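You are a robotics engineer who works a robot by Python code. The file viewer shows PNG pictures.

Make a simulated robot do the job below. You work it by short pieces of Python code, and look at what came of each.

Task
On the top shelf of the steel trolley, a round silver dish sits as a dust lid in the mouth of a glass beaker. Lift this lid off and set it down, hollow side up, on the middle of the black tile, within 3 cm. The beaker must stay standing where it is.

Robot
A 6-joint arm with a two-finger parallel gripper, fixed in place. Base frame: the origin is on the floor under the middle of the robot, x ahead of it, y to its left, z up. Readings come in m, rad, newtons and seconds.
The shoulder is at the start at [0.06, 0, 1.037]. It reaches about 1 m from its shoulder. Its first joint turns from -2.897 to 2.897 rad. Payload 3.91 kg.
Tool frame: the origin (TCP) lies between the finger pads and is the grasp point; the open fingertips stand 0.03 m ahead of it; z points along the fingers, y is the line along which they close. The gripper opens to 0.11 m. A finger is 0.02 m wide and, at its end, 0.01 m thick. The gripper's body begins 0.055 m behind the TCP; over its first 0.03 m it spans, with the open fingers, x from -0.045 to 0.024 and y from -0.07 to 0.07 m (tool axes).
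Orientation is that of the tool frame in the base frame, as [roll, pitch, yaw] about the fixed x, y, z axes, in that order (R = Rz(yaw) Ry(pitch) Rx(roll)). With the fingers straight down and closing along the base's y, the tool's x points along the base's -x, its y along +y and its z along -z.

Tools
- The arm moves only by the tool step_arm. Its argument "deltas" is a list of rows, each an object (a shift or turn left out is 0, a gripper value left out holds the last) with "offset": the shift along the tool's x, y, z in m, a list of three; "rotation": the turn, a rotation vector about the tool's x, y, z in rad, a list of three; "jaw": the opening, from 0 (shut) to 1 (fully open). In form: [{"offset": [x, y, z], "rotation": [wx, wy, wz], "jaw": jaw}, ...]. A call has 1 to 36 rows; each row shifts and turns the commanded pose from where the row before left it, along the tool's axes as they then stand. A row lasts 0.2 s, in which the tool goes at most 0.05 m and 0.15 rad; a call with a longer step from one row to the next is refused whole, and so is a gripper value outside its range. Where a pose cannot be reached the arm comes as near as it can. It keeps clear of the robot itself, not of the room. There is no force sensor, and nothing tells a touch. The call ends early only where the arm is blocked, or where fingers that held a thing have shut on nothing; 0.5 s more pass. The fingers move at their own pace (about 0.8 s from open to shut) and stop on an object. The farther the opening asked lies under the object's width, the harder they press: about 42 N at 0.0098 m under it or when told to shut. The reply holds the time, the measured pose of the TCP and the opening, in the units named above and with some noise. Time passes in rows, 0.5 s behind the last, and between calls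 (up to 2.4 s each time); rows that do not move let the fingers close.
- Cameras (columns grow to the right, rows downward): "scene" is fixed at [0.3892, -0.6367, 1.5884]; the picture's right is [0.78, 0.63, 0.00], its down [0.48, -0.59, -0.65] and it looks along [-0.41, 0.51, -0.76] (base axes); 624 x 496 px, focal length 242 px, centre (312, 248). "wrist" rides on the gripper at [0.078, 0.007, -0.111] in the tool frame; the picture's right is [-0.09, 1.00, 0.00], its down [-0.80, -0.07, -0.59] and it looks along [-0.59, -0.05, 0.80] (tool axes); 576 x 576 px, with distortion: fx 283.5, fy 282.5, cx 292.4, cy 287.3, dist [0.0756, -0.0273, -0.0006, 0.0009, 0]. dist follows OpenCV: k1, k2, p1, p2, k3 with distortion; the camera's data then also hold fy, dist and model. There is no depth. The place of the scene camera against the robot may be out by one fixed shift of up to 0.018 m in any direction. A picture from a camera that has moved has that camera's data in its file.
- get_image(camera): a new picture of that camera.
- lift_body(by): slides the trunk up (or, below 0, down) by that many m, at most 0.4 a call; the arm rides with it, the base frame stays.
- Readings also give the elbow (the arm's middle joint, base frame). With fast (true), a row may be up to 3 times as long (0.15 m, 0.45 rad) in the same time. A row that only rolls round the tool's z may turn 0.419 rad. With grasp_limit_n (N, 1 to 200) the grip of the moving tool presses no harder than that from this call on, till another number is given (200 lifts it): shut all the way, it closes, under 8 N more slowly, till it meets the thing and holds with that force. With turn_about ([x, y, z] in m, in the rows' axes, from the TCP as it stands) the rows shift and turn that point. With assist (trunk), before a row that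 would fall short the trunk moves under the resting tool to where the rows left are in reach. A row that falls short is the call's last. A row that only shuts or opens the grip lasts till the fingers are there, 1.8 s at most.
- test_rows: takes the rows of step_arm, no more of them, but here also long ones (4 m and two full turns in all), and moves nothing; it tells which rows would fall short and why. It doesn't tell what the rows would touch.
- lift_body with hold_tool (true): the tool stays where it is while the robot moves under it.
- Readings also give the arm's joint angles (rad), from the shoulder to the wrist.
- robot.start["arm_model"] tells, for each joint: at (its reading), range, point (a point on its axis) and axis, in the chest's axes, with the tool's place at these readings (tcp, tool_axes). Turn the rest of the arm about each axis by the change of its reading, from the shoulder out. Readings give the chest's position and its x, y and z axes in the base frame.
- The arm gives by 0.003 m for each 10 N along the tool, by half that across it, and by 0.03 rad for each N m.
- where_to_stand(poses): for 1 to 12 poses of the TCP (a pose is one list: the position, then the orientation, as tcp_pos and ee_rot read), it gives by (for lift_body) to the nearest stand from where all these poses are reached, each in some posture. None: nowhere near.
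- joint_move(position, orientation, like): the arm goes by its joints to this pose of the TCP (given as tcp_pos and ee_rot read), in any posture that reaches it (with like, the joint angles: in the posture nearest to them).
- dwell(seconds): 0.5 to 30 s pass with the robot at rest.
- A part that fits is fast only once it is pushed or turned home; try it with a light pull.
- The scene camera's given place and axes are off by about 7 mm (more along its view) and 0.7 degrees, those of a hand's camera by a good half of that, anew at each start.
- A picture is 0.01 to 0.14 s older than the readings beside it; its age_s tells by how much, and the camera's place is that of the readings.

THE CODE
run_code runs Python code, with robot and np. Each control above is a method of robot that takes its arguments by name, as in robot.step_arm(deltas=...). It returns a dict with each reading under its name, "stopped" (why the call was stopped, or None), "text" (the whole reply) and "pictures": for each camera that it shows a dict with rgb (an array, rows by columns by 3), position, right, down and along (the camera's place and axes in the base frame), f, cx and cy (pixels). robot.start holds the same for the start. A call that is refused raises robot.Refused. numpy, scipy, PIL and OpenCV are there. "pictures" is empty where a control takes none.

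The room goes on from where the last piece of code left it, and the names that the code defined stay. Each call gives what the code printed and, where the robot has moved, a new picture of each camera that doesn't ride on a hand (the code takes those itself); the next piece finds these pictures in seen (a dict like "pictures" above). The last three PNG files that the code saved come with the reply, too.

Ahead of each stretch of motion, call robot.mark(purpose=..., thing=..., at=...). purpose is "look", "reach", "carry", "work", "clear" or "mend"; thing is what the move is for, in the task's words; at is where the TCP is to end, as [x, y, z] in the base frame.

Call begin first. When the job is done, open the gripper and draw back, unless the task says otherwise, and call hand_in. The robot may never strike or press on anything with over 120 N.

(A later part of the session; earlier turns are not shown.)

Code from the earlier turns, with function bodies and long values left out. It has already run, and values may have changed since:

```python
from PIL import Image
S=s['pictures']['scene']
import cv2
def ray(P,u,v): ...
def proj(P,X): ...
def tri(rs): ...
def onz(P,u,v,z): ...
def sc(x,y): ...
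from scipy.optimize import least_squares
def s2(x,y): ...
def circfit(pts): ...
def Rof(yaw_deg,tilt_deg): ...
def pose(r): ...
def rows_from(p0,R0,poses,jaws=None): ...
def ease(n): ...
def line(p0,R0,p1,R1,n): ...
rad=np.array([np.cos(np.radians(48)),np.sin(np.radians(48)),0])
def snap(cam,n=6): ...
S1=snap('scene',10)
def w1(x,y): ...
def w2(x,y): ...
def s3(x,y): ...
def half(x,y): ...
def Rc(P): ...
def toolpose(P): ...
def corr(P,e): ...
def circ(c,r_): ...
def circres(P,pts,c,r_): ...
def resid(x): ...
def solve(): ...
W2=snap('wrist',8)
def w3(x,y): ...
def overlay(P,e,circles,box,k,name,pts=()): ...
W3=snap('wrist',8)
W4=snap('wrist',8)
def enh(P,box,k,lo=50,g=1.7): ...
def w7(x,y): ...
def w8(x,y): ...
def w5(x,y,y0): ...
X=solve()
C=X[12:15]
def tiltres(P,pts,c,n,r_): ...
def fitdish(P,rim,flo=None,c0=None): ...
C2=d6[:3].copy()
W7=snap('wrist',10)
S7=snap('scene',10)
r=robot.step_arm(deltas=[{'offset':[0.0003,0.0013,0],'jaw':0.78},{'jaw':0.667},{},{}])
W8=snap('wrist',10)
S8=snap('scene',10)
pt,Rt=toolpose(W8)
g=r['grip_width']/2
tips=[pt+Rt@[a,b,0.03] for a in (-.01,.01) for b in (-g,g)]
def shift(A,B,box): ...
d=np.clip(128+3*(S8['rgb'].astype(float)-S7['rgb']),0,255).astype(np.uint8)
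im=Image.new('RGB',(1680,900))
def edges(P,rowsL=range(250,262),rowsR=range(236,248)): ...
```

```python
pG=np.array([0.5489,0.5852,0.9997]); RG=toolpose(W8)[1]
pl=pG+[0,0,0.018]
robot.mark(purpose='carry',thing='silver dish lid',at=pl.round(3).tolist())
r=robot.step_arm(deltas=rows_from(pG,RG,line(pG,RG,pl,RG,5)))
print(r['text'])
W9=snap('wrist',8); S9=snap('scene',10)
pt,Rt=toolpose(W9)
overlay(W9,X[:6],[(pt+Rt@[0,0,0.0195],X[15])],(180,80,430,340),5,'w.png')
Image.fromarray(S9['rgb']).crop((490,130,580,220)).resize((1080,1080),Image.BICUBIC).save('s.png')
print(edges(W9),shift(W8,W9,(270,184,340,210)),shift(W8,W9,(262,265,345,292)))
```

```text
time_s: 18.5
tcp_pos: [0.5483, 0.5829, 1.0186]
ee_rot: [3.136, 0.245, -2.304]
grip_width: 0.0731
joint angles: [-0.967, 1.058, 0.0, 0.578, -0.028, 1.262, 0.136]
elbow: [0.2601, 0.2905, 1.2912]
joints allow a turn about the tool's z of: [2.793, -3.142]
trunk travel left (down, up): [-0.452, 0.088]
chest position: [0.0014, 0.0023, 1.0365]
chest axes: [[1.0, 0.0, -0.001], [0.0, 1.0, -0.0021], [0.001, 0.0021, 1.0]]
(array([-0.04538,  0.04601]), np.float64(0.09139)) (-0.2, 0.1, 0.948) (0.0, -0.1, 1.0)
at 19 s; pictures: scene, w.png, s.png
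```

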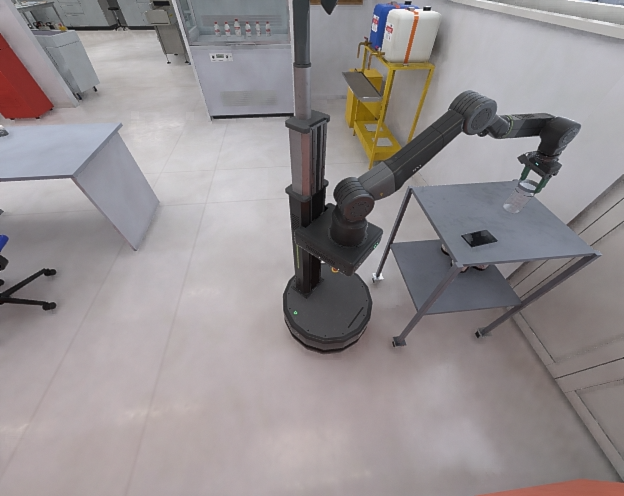

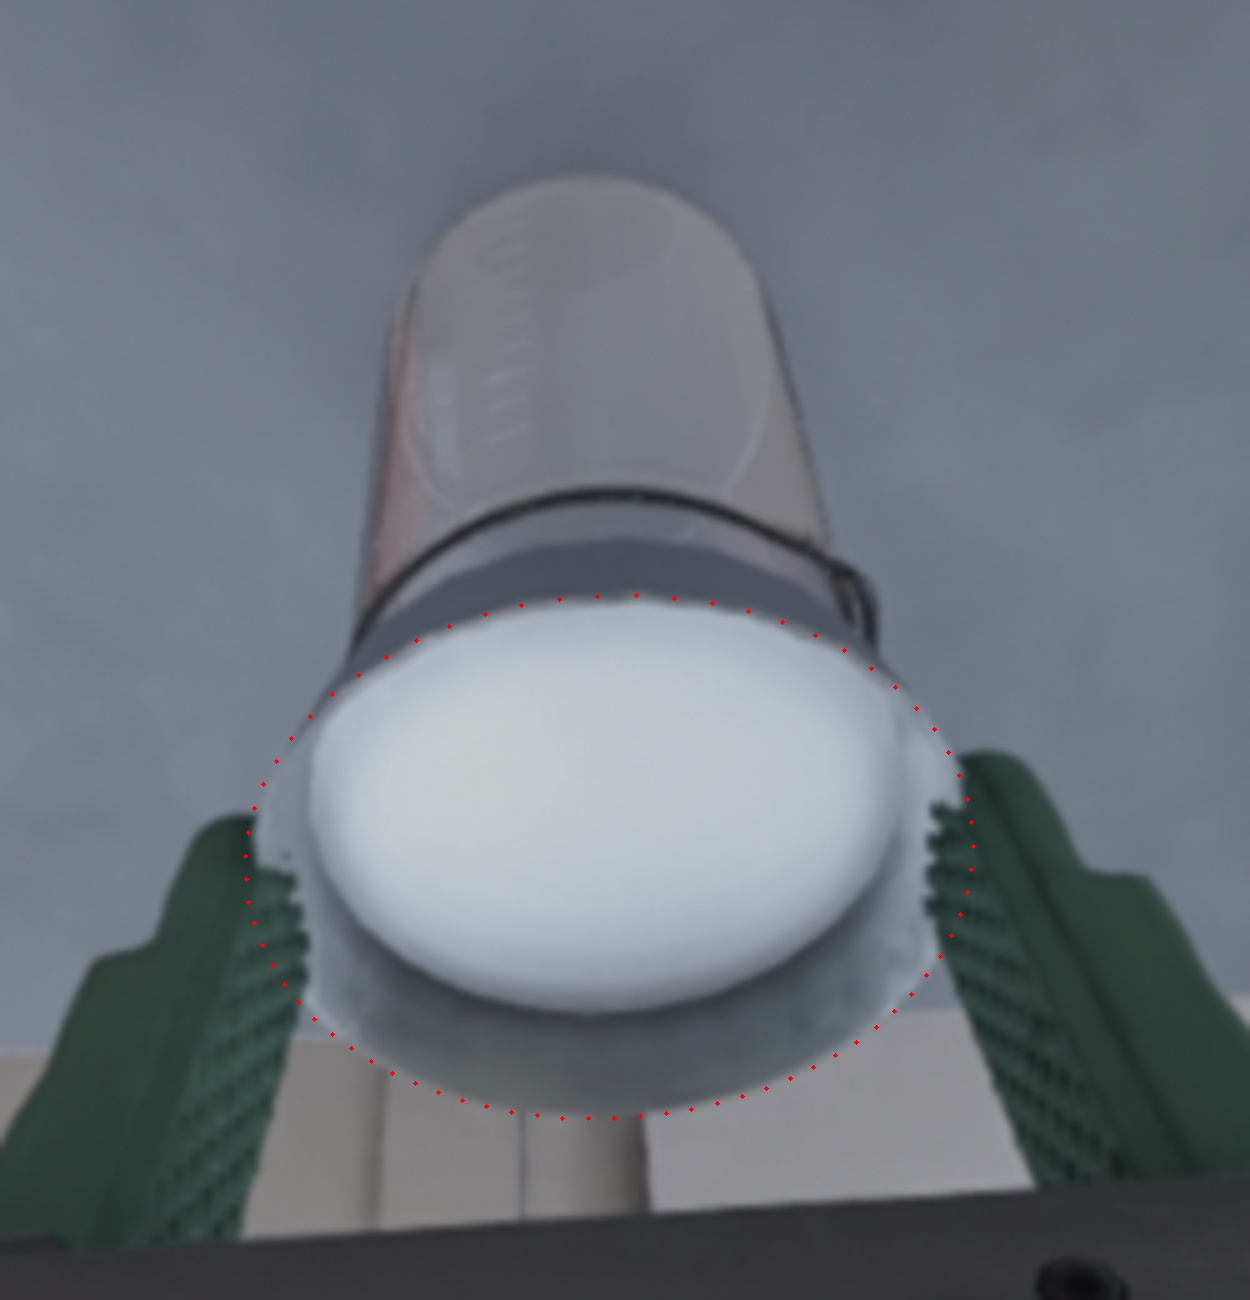

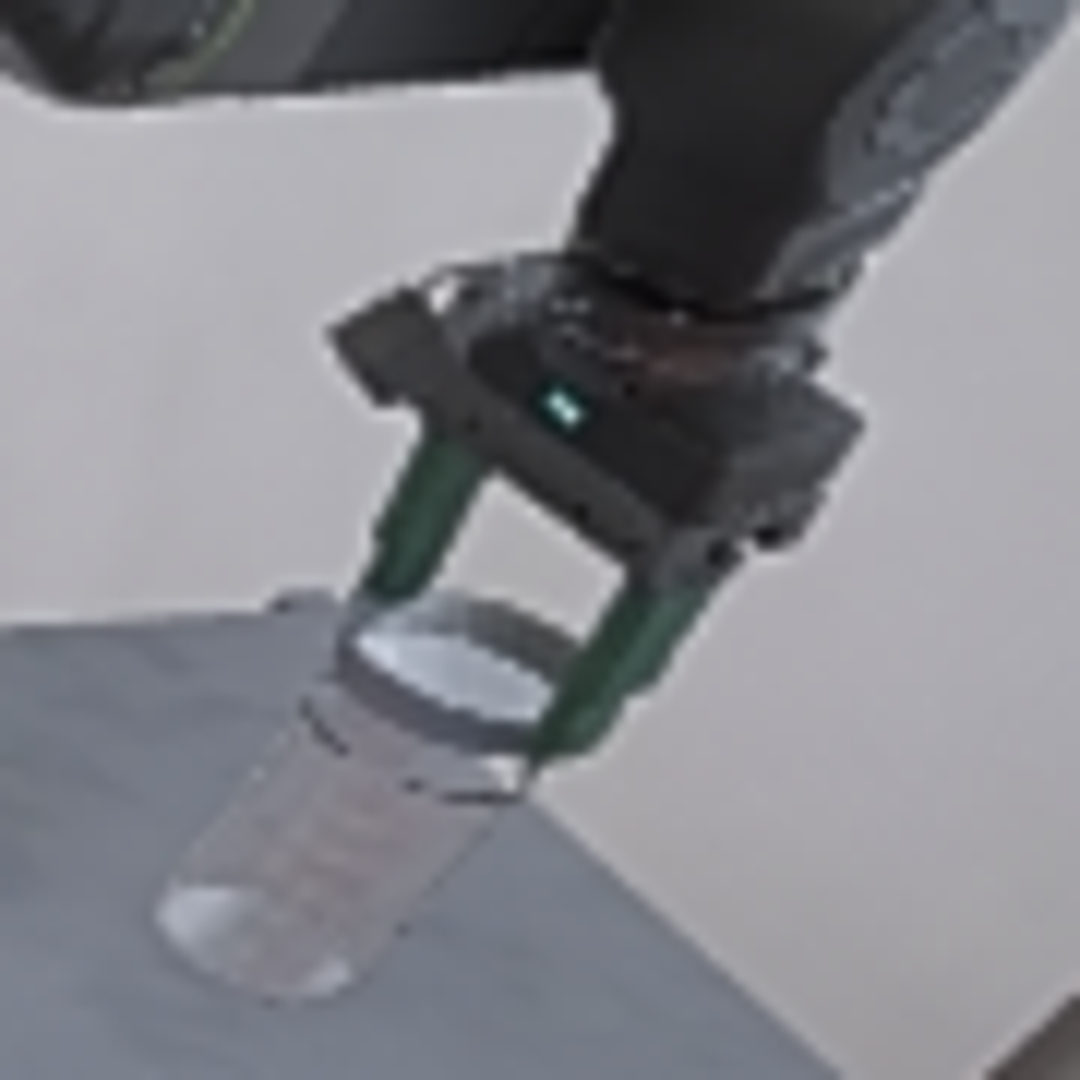

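```python
Sx=corr(S,X[6:12])
T=[onz(Sx,*sc(*p),X[18]+0.004) for p in [(367,512),(520,478),(586,542),(432,580)]]
Tc=np.mean(T,0); print(Tc)
pc=np.array([0.5487,0.5845,1.018])
ph=np.array([*(Tc-0.0195*RG[:,2])[:2],0.945])
B=[pc,pc+(ph-pc)*[0.25,0.25,0]+[0,0,0.025],np.array([*(pc+(ph-pc)*0.95)[:2],1.02]),ph]
bez=lambda s:(1-s)**3*B[0]+3*s*(1-s)**2*B[1]+3*s*s*(1-s)*B[2]+s**3*B[3]
path=[(bez(s),RG) for s in ease(15)]
rows=rows_from(pc,RG,path); print(max(np.linalg.norm(q['offset']) for q in rows))
t=robot.test_rows(deltas=rows)['text']; print(t)
if 'every row' in t:
    robot.mark(purpose='carry',thing='silver dish lid',at=ph.round(3).tolist())
    r=robot.step_arm(deltas=rows); print(r['text'])
    W10=snap('wrist',10); S10=snap('scene',12)
    pt,Rt=toolpose(W10); print(pt)
    enh(W10,(140,90,460,340),5,10,1.3).save('w.png')
    Image.fromarray(S10['rgb']).crop((450,190,520,260)).resize((1120,1120),Image.BICUBIC).save('s.png')
    print(shift(W8,W10,(262,265,345,292)))
```

```text
[0.49428015 0.30395286 0.87660639]
0.03926455425548777
every row is in reach
time_s: 21.8
tcp_pos: [0.491, 0.3018, 0.9452]
ee_rot: [3.135, 0.243, -2.304]
grip_width: 0.0731
joint angles: [-0.721, 0.653, 0.0, 1.581, 0.052, 0.667, -0.154]
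elbow: [0.2264, 0.1481, 1.4115]
joints allow a turn about the tool's z of: [3.142, -2.793]
trunk travel left (down, up): [-0.452, 0.088]
chest position: [0.0002, 0.0005, 1.0364]
chest axes: [[1.0, 0.0, -0.0009], [0.0, 1.0, -0.0011], [0.0009, 0.0011, 1.0]]
[0.49171447 0.30052686 0.94513605]
(0.2, 0.1, 0.997)
at 22 s; pictures: scene, w.png, s.png
```

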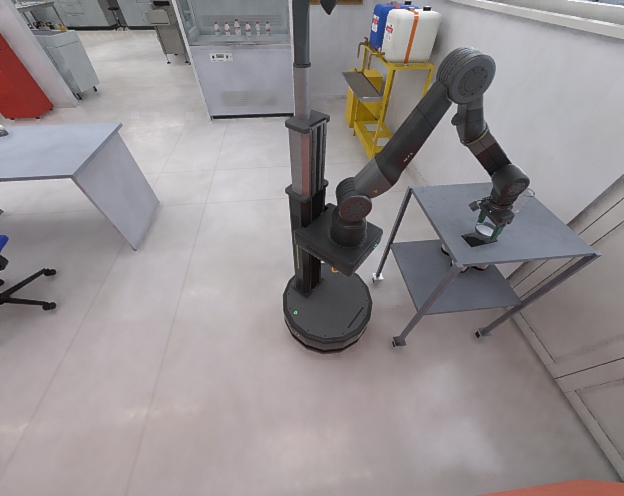

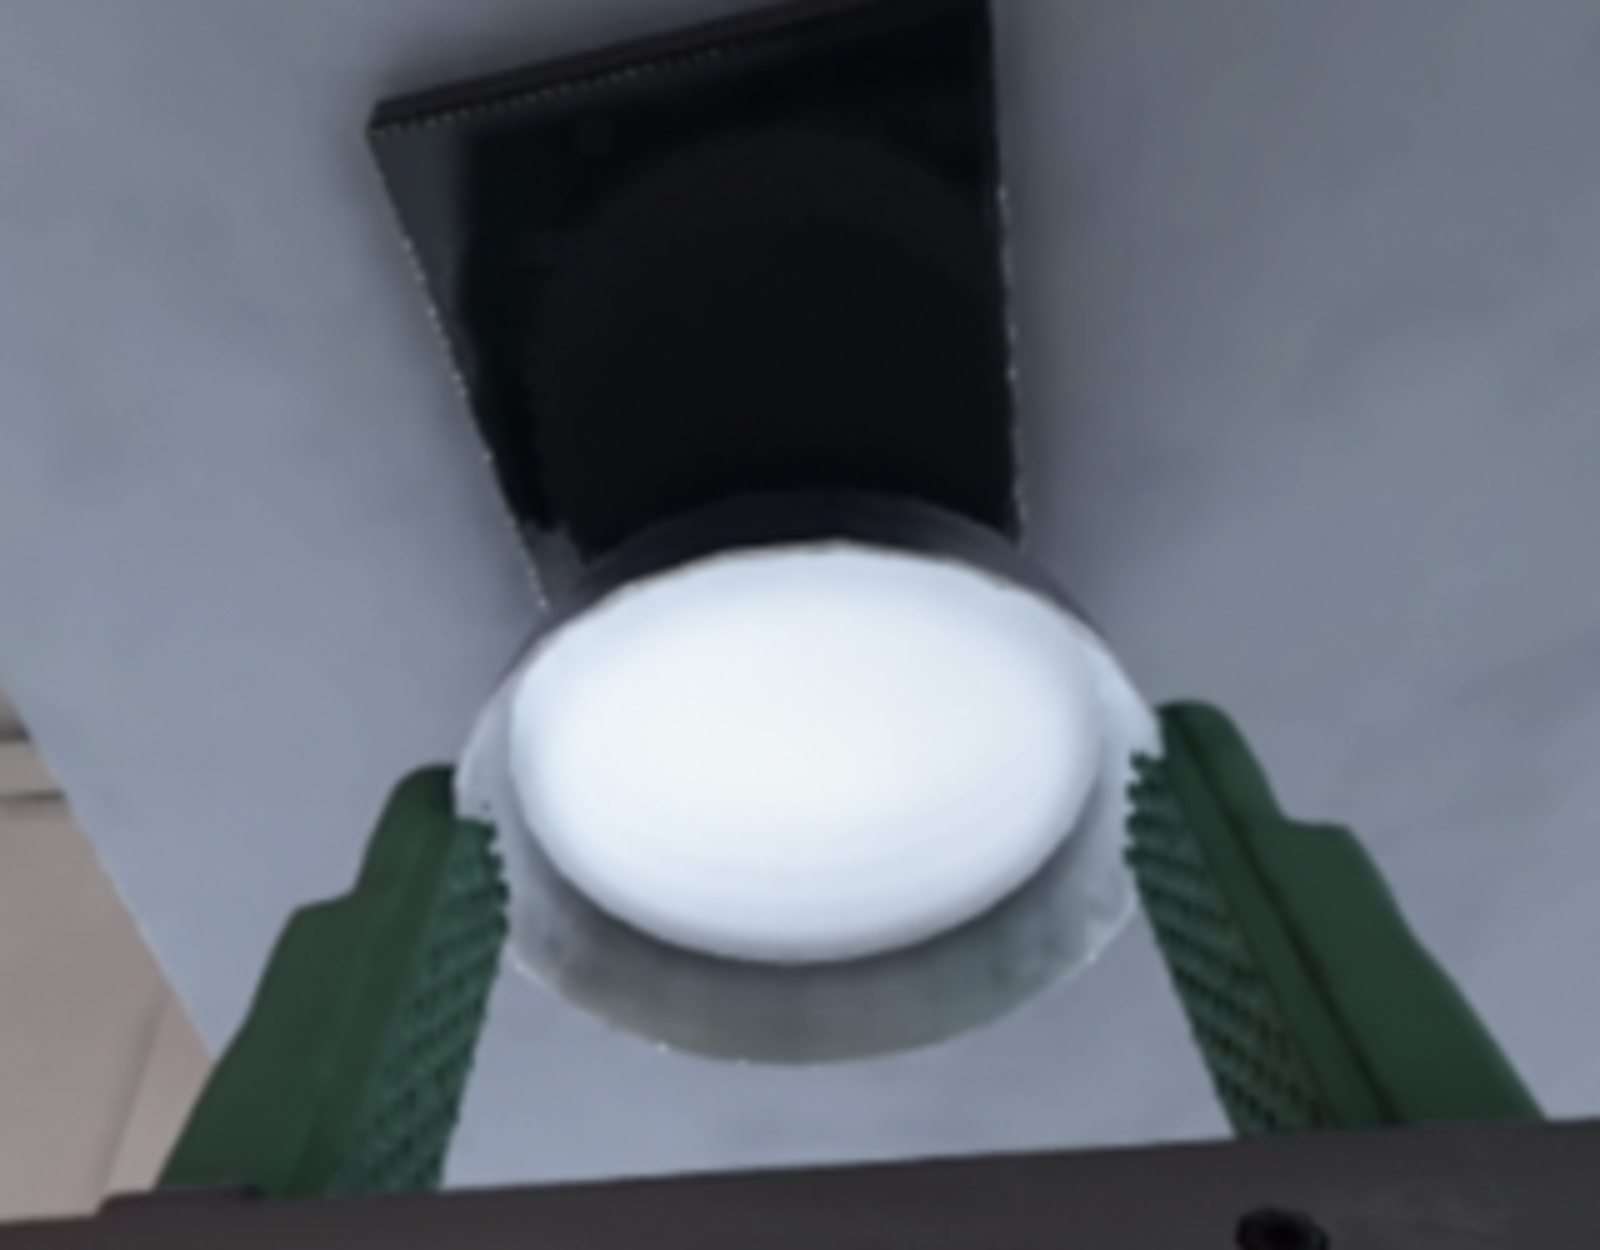

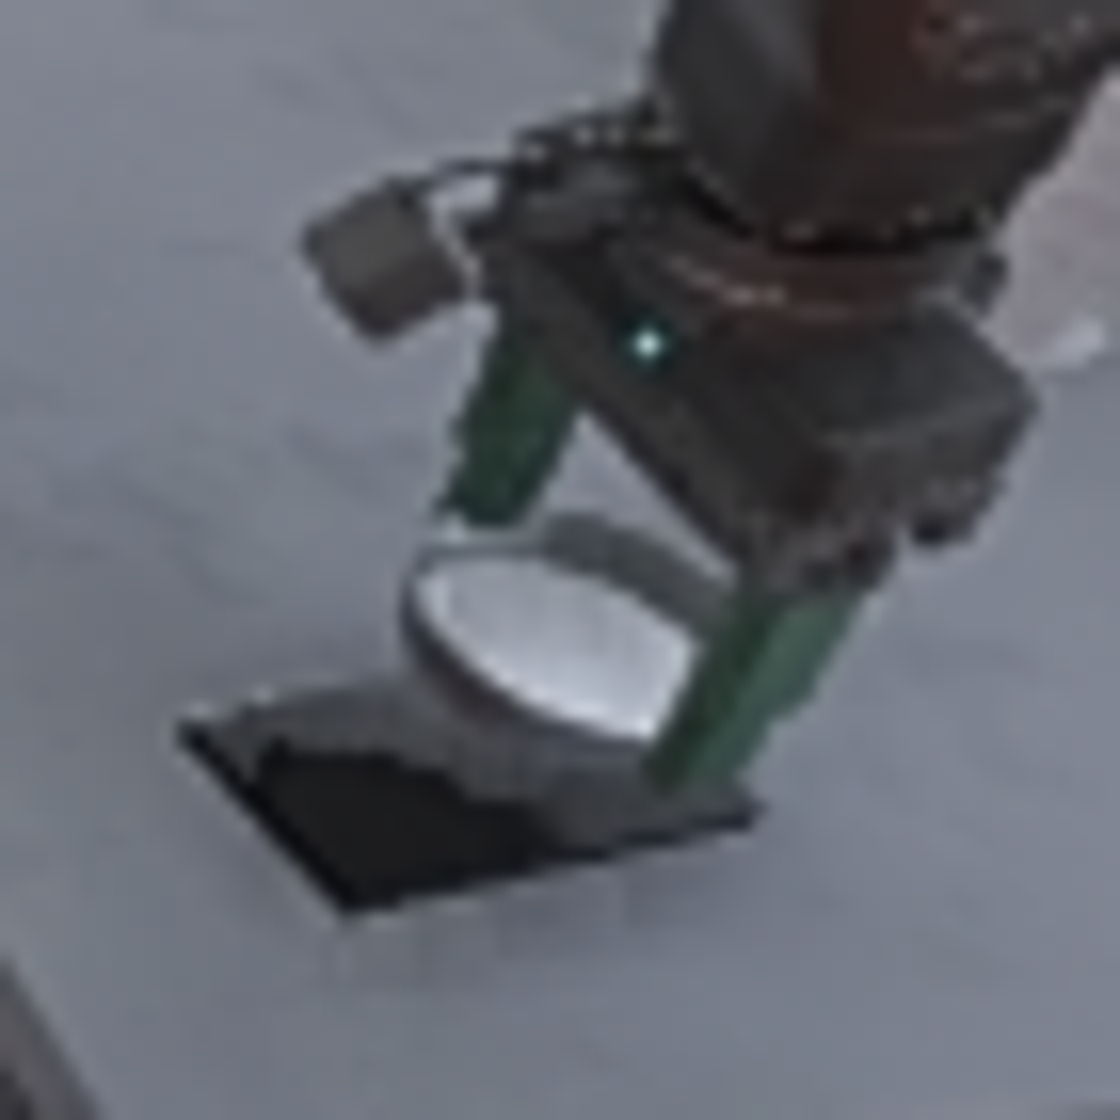

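```python
W10=snap('wrist',30); pt,Rt=toolpose(W10)
enh(W10,(200,70,370,230),7,5,5).save('w.png')
Wx=corr(W10,X[:6])
def w9(x,y): return (140+x/5-0.5,90+y/5-0.5)
for z in (0.872,0.877,0.882):
    print(z,[onz(Wx,*w9(*p),z)[:2].round(4) for p in [(368,132),(545,605),(992,5),(1022,540)]],[onz(Sx,*sc(*p),z)[:2].round(4) for p in [(432,577),(586,540),(367,510),(520,478)]])
print(onz(Wx,*w9(378,102),0.872))
Cd=pt+Rt@[0,0,0.0195]
overlay(S10,X[6:12],[(Cd,X[15])],(450,190,520,260),16,'s.png')
```

```text
0.872 [array([0.4864, 0.2354]), array([0.5213, 0.2822]), array([0.4358, 0.275 ]), array([0.4714, 0.3233])] [array([0.4849, 0.2446]), array([0.5551, 0.3442]), array([0.4327, 0.2795]), array([0.5053, 0.3784])]
0.877 [array([0.4843, 0.2351]), array([0.5181, 0.2805]), array([0.4352, 0.2735]), array([0.4697, 0.3203])] [array([0.4843, 0.2385]), array([0.5539, 0.3374]), array([0.4324, 0.2731]), array([0.5045, 0.3713])]
0.882 [array([0.4822, 0.2347]), array([0.5149, 0.2787]), array([0.4346, 0.2719]), array([0.4681, 0.3173])] [array([0.4836, 0.2323]), array([0.5527, 0.3305]), array([0.4321, 0.2667]), array([0.5037, 0.3642])]
[0.48330624 0.23479874 0.872     ]
at 22 s; pictures: w.png, s.png
```

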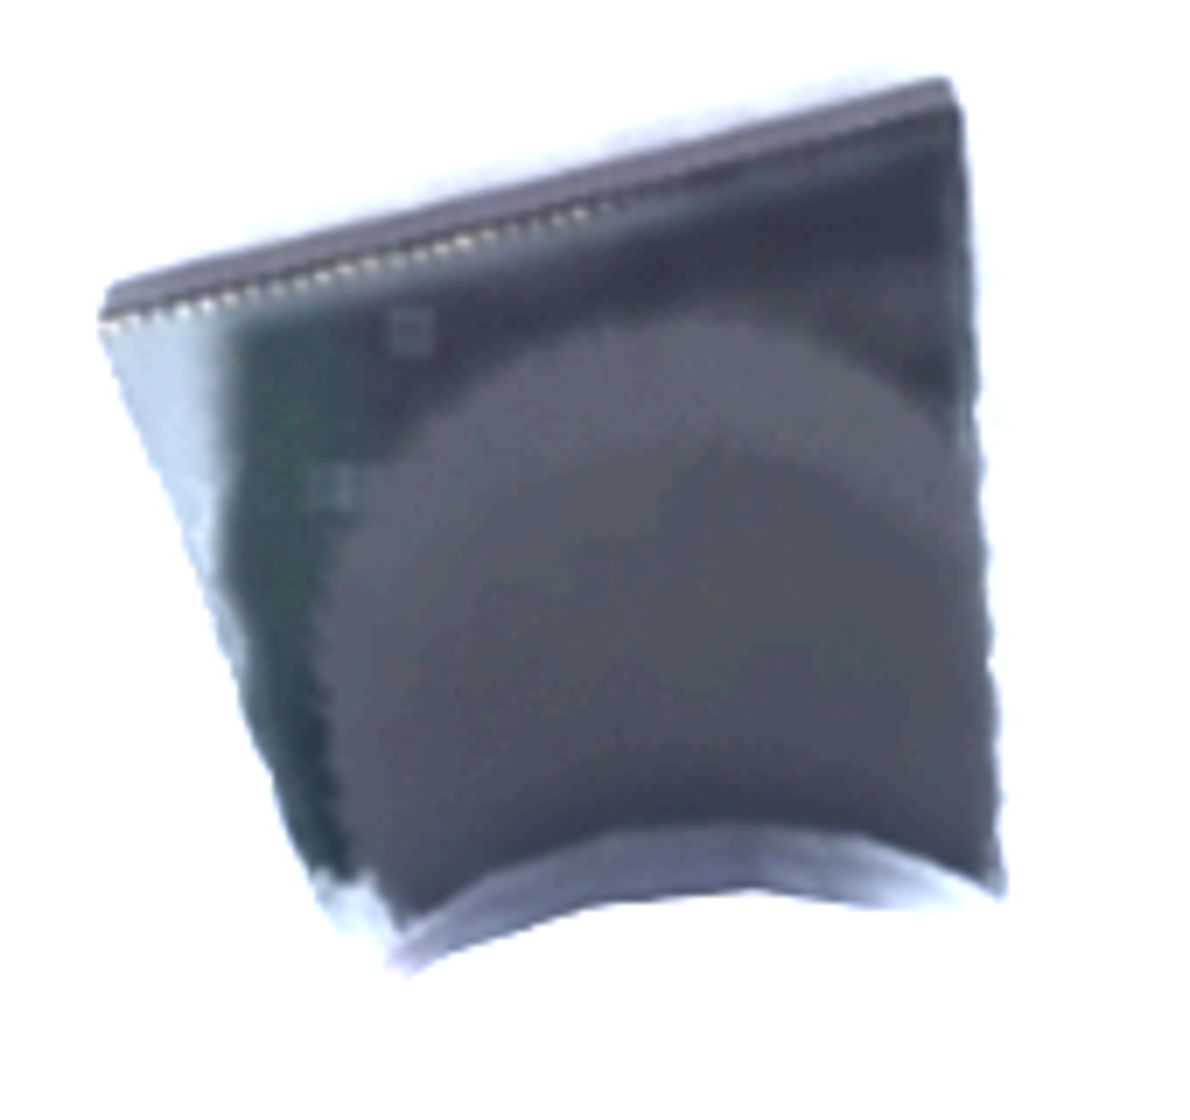

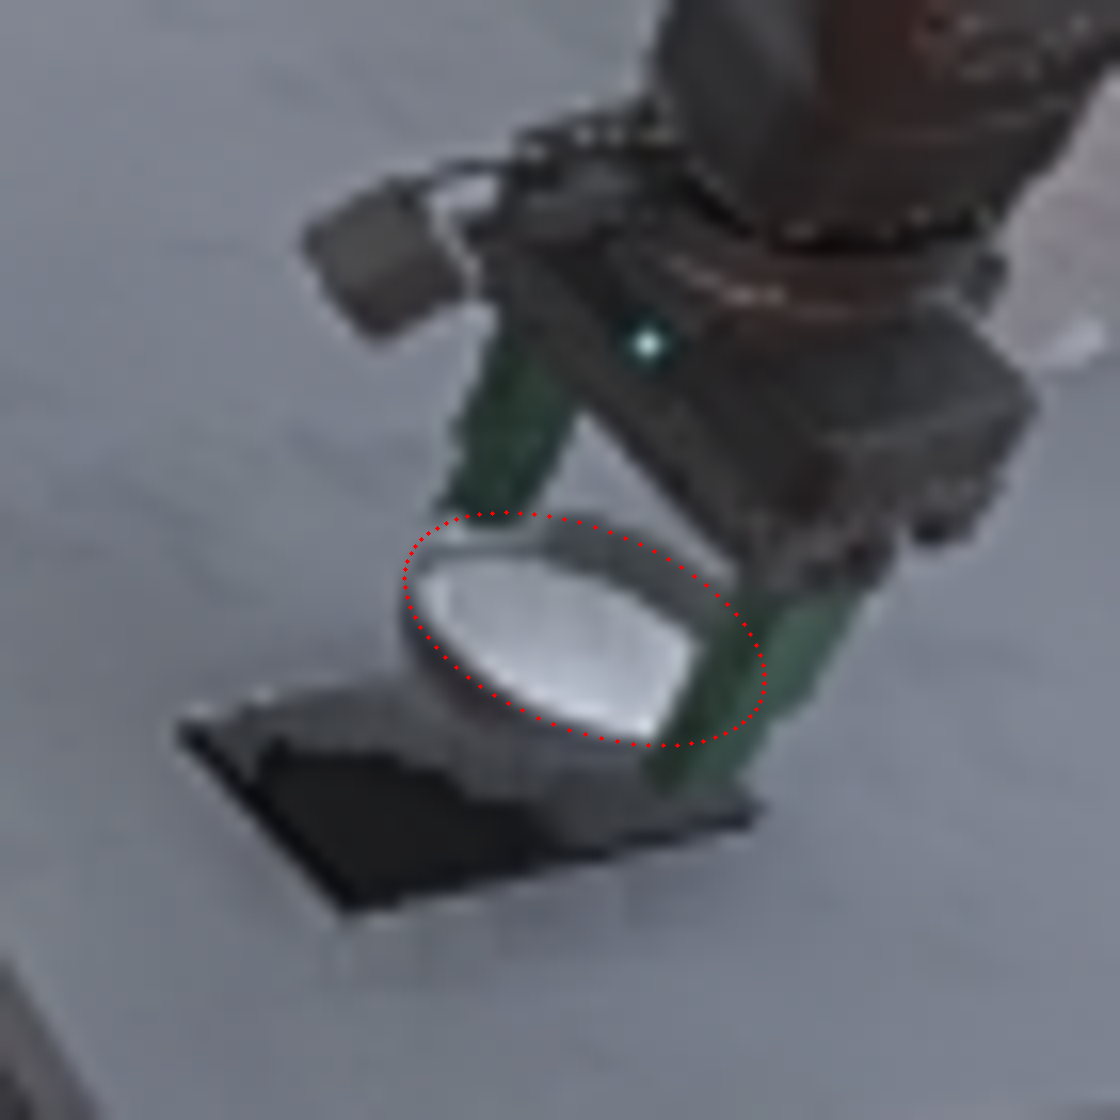

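```python
def wa(x,y): return (200+x/7-0.5,70+y/7-0.5)
mr=[wa(*p) for p in [(345,530),(420,425),(540,348),(700,315),(850,355),(945,425)]]
mb=[wa(*p) for p in [(440,600),(530,505),(620,463),(715,448),(830,475),(940,545)]]
db=[wa(*p) for p in [(500,875),(620,835),(750,820),(880,838),(970,878)]]
def f(x):
    zt,zb,rb=x
    return np.r_[circres(Wx,mr,np.array([Cd[0],Cd[1],2*zt-Cd[2]]),X[15]),circres(Wx,mb,np.array([Cd[0],Cd[1],2*zt-zb]),rb),circres(Wx,db,np.array([Cd[0],Cd[1],zb]),rb)]
s_=least_squares(f,[0.878,0.912,0.035],x_scale=0.01); print(Cd,s_.x,s_.fun.round(1),'gap',s_.x[1]-s_.x[0])
print('lowest tip',min((pt+Rt@[a,b,0.03])[2] for a in (-.01,.01) for b in (-.04,.04)))
```

```text
[0.49479729 0.30405051 0.92620644] [0.8798999  0.9087289  0.03460016] [ 0.3  0.3 -0.1  0.2 -0.4 -0.8 -3.8 -1.1  0.3  1.4  1.1  1.2 -0.9 -0.8
  0.1  1.   1. ] gap 0.02882900219071982
lowest tip 0.9134515313547572
at 22 s; pictures: none, as the robot has not moved
```

```python
pd_=pt+[0,-0.001,-0.030]
robot.mark(purpose='carry',thing='silver dish lid',at=pd_.round(3).tolist())
r=robot.step_arm(deltas=rows_from(pt,Rt,line(pt,Rt,pd_,Rt,6))); print(r['text'])
W11=snap('wrist',20); S11=snap('scene',10); pt,Rt=toolpose(W11); print(pt)
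enh(W11,(140,90,460,340),5,10,1.3).save('w.png'); enh(W11,(200,110,400,260),7,5,4).save('w2.png')
Image.fromarray(S11['rgb']).crop((450,190,520,260)).resize((1120,1120),Image.BICUBIC).save('s.png')
print(shift(W10,W11,(262,265,345,292)),shift(W10,W11,(270,194,340,210)))
```

```text
time_s: 23.4
tcp_pos: [0.4922, 0.2995, 0.9138]
ee_rot: [3.135, 0.243, -2.304]
grip_width: 0.0731
joint angles: [-0.717, 0.71, 0.0, 1.599, 0.061, 0.592, -0.166]
elbow: [0.243, 0.1567, 1.3959]
joints allow a turn about the tool's z of: [3.142, -2.793]
trunk travel left (down, up): [-0.452, 0.088]
chest position: [0.0002, 0.0005, 1.0364]
chest axes: [[1.0, 0.0, -0.0009], [0.0, 1.0, -0.0011], [0.0009, 0.0011, 1.0]]
[0.49215326 0.30004973 0.91422996]
(0.1, 0.0, 1.0) (-0.2, -0.2, 0.995)
at 23 s; pictures: scene, w.png, w2.png, s.png
```

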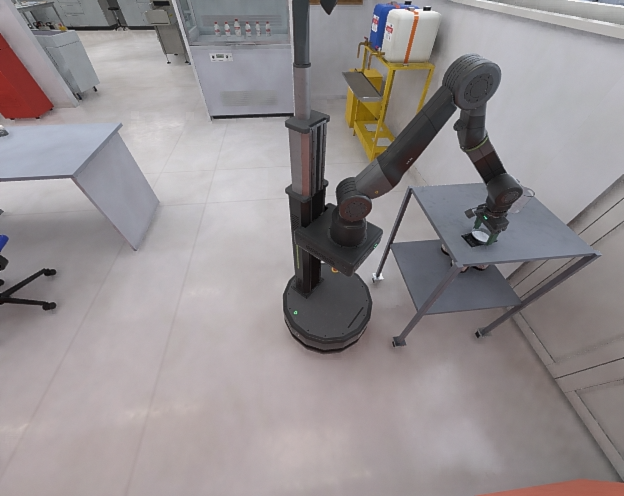

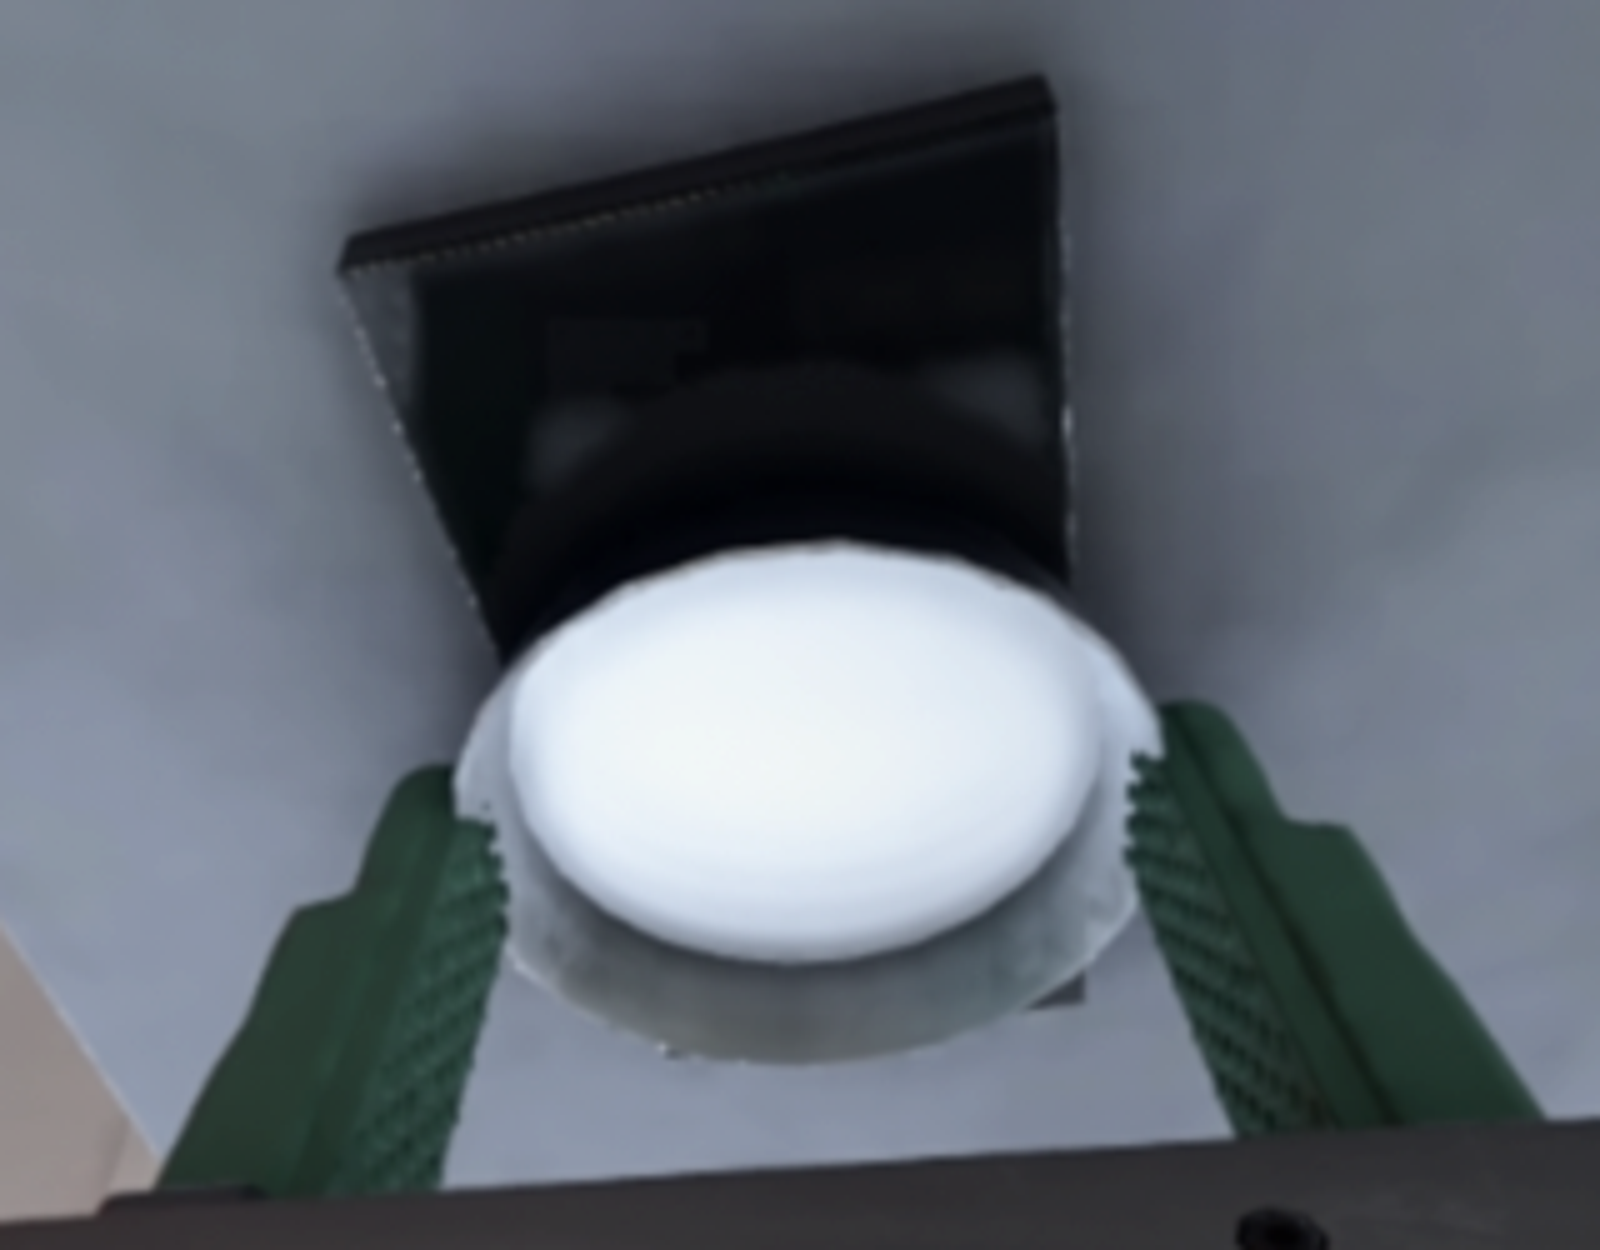

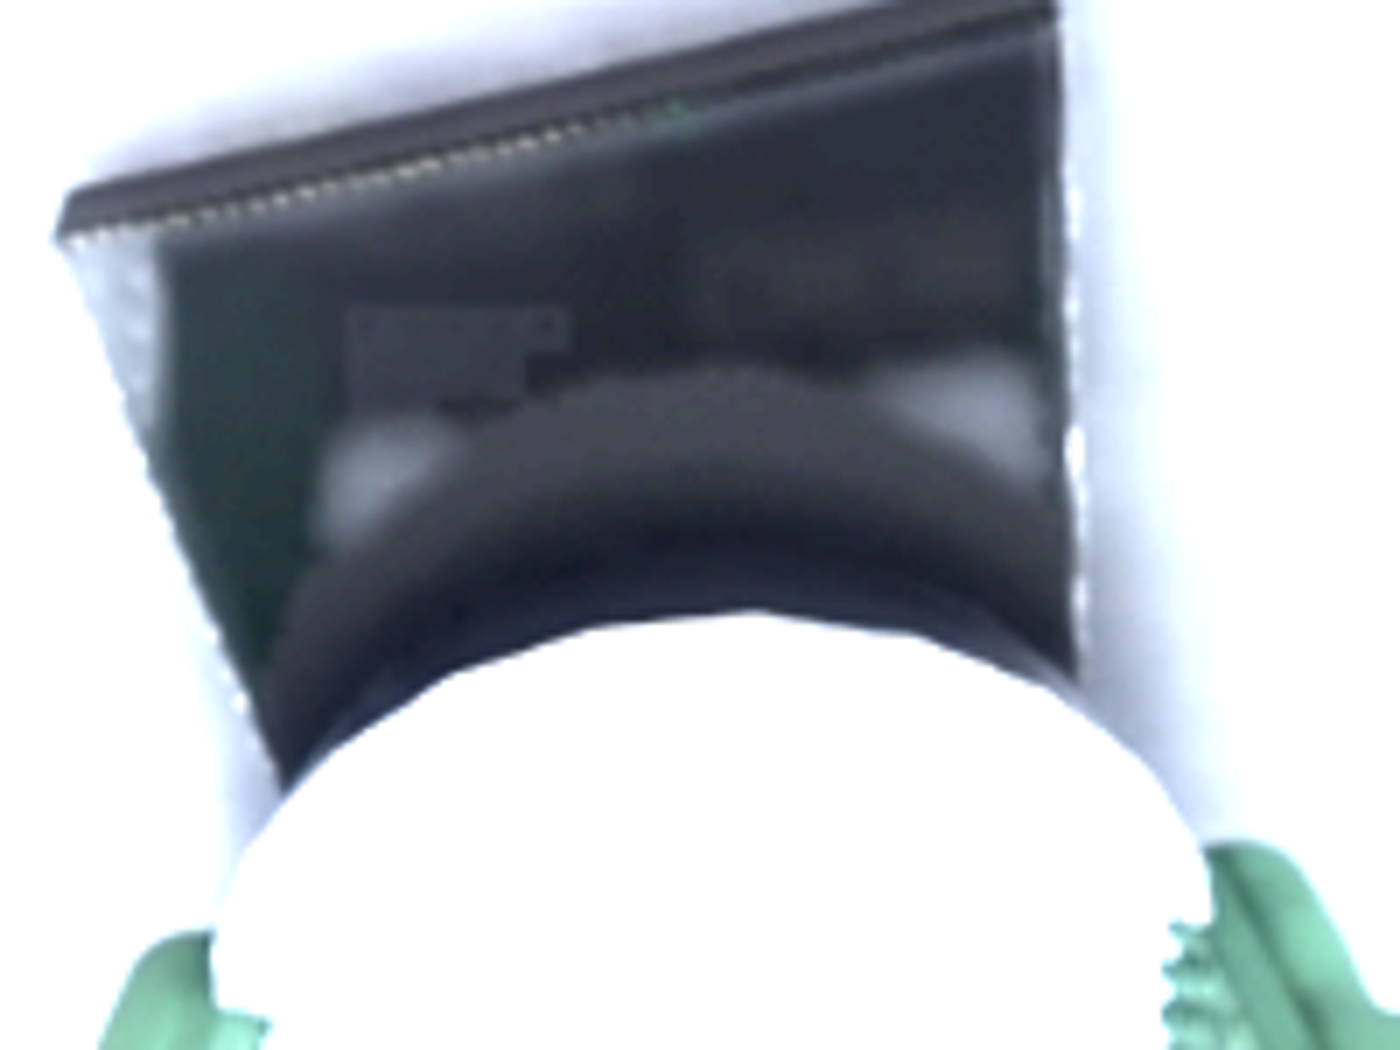

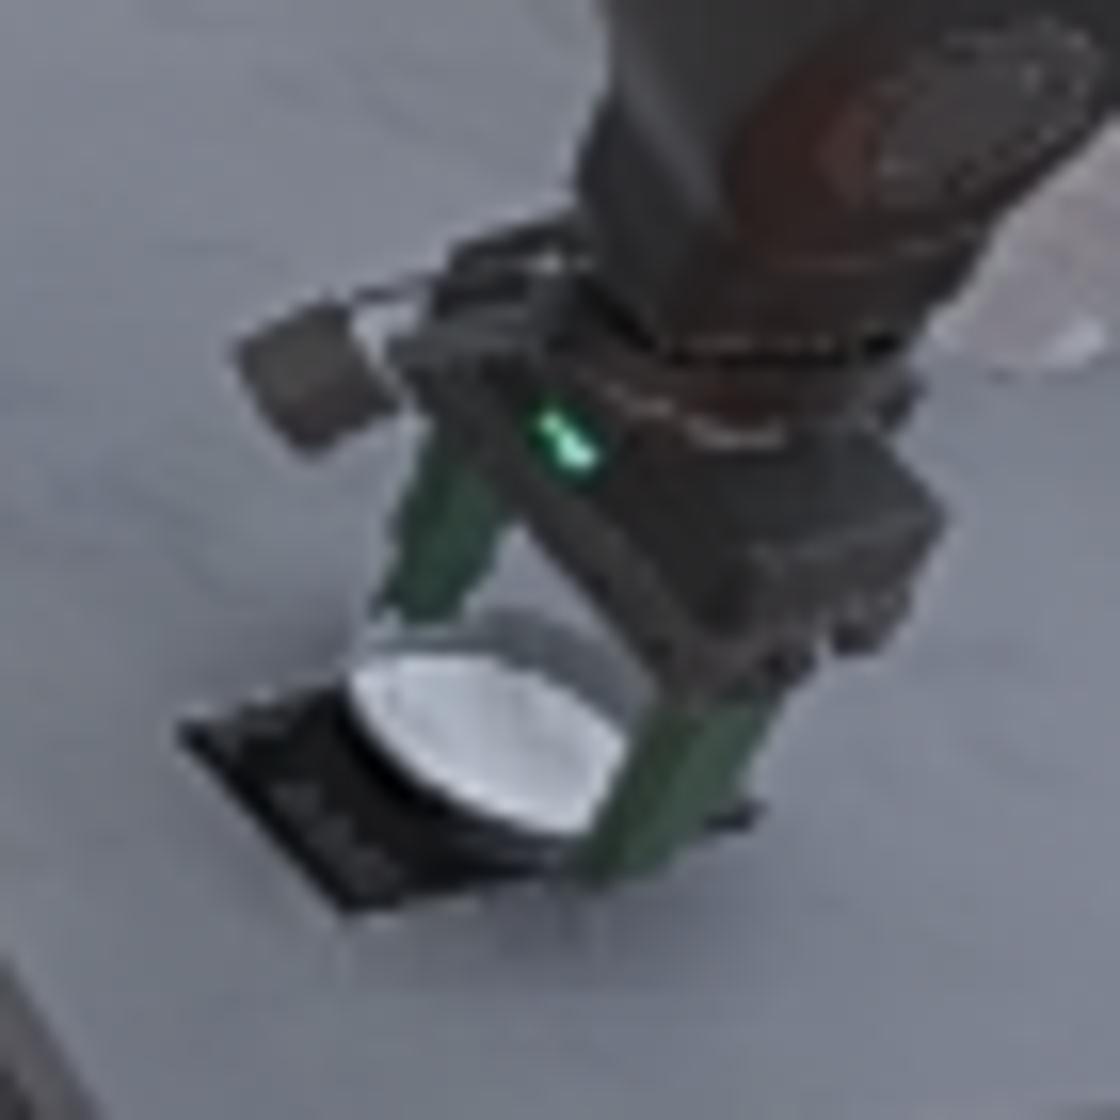

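```python
def wb(x,y): return (200+x/7-0.5,110+y/7-0.5)
Wx=corr(W11,X[:6]); Cd=pt+Rt@[0,0,0.0195]
mr=[wb(*p) for p in [(345,545),(440,455),(590,378),(730,365),(900,412),(1020,475)]]
s_=least_squares(lambda x:circres(Wx,mr,np.array([Cd[0],Cd[1],2*x[0]-Cd[2]]),X[15]),[0.879],x_scale=0.01)
print(s_.x,s_.fun.round(1),'rim over tile',Cd[2]-s_.x[0])
Tw=[onz(Wx,*w9(*p),s_.x[0]) for p in [(337,272),(1058,103),(1085,1002),(668,1056)]]
print(np.round(Tw,4),np.mean(Tw,0)-Cd)
# beaker rim height under the lid, from W9
br=[w5(*p,80) for p in [(358,635),(400,577),(470,525),(540,501),(615,494),(700,505),(780,540)]]
W9x=corr(W9,X[:6])
s2_=least_squares(lambda x:circres(W9x,br,np.array([C[0],C[1],x[0]]),x[1]),[0.966,0.035],x_scale=0.01); print(s2_.x,C[2]-s2_.x[0])
```

```text
[0.87954613] [-1.9 -0.8  1.3  1.2 -0.8 -0.2] rim over tile 0.015767559071790727
[[0.482  0.2357 0.8795]
 [0.4326 0.2714 0.8795]
 [0.5012 0.3647 0.8795]
 [0.5503 0.3283 0.8795]] [-0.00376575 -0.00356079 -0.01576756]
[0.96352795 0.03436342] 0.017981520241942994
at 23 s; pictures: none, as the robot has not moved
```

```python
p_a=pt+[0,0,-0.001]; p_b=p_a-0.13*Rt[:,2]-0.02*rad
robot.mark(purpose='clear',thing='silver dish lid',at=p_b.round(3).tolist())
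rows=rows_from(pt,Rt,[(p_a,Rt)])+[{'jaw':1.0}]+rows_from(p_a,Rt,line(p_a,Rt,p_b,Rt,7))
r=robot.step_arm(deltas=rows); print(r['text'])
W12=snap('wrist',8); S12=snap('scene',10)
Image.fromarray(W12['rgb']).resize((1152,1152),Image.BICUBIC).save('w.png')
im=Image.new('RGB',(1600,800))
for i,P in enumerate((S1,S12)): im.paste(Image.fromarray(P['rgb']).crop((450,160,550,260)).resize((800,800),Image.BICUBIC),(800*i,0))
im.save('s.png')
print('beaker base shift px',shift(S1,S11,(510,205,522,216)))
```

```text
time_s: 26.7
tcp_pos: [0.4564, 0.2613, 1.0398]
ee_rot: [3.138, 0.251, -2.304]
grip_width: 0.1098
joint angles: [-0.703, 0.407, 0.0, 1.641, 0.049, 0.846, -0.161]
elbow: [0.1523, 0.0787, 1.4509]
joints allow a turn about the tool's z of: [3.142, -2.793]
trunk travel left (down, up): [-0.452, 0.088]
chest position: [-0.0001, 0.0002, 1.0364]
chest axes: [[1.0, 0.0, -0.0006], [0.0, 1.0, -0.0009], [0.0006, 0.0009, 1.0]]
beaker base shift px (0.8, 0.0, 0.534)
at 27 s; pictures: scene, w.png, s.png
```

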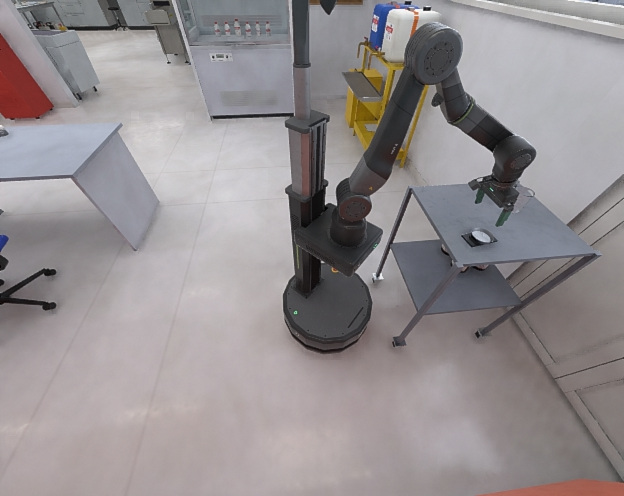

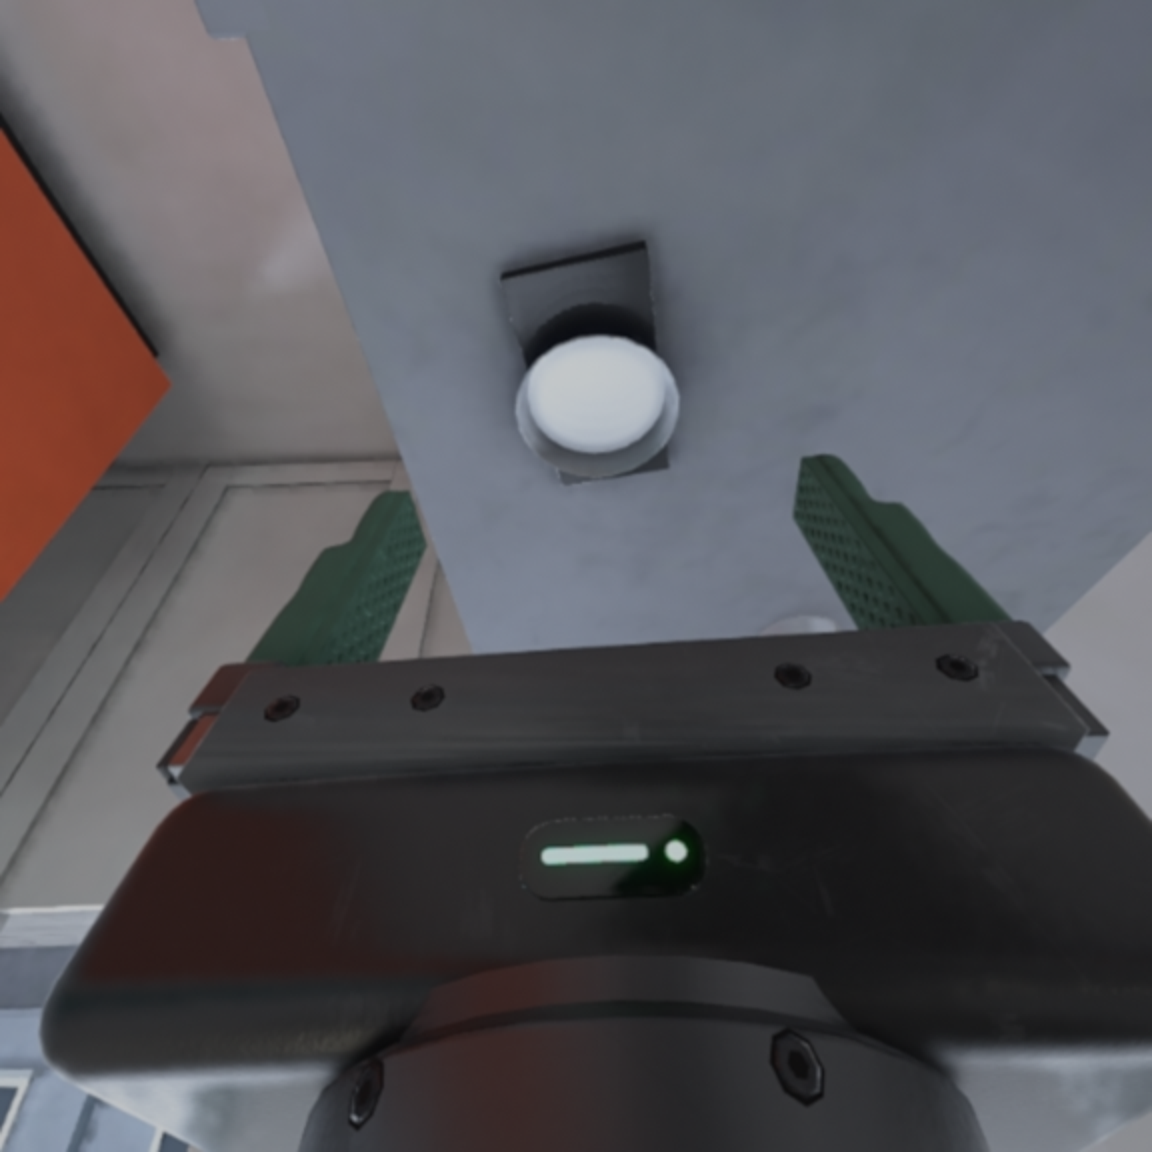

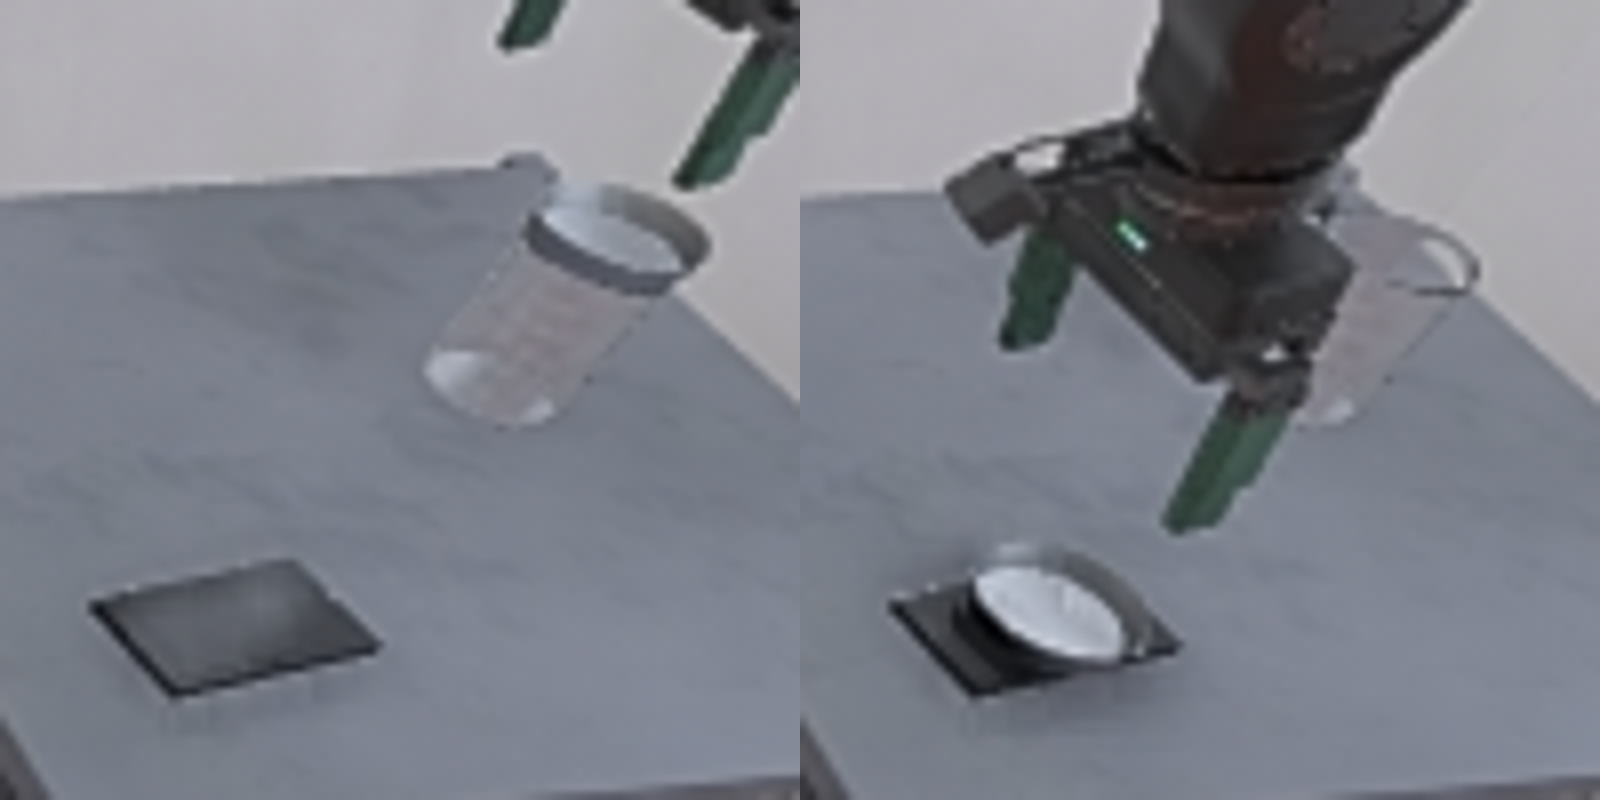

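```python
Wx=corr(W12,X[:6])
Tm=np.mean([onz(Wx,*half(*p),0.8795) for p in [(500,279),(647,246),(669,467),(564,485)]],0)
c_=circfit([onz(Wx,*half(*p),0.8955) for p in [(515,410),(530,368),(565,341),(600,335),(645,346),(672,378),(680,405),(662,448),(630,470),(597,477),(555,467),(528,444)]])
print(Tm,c_,np.linalg.norm(Tm[:2]-c_[0]),shift(S1,S12,(514,200,526,215)))
```

```text
[0.4940167  0.30062546 0.8795    ] (array([0.4973, 0.3031]), np.float64(0.0396), np.float64(0.0003)) 0.004111372844882625 (0.4, 0.1, 0.462)
at 27 s; pictures: none, as the robot has not moved
```

Request:
hand_in()

```text
Handed in.
```

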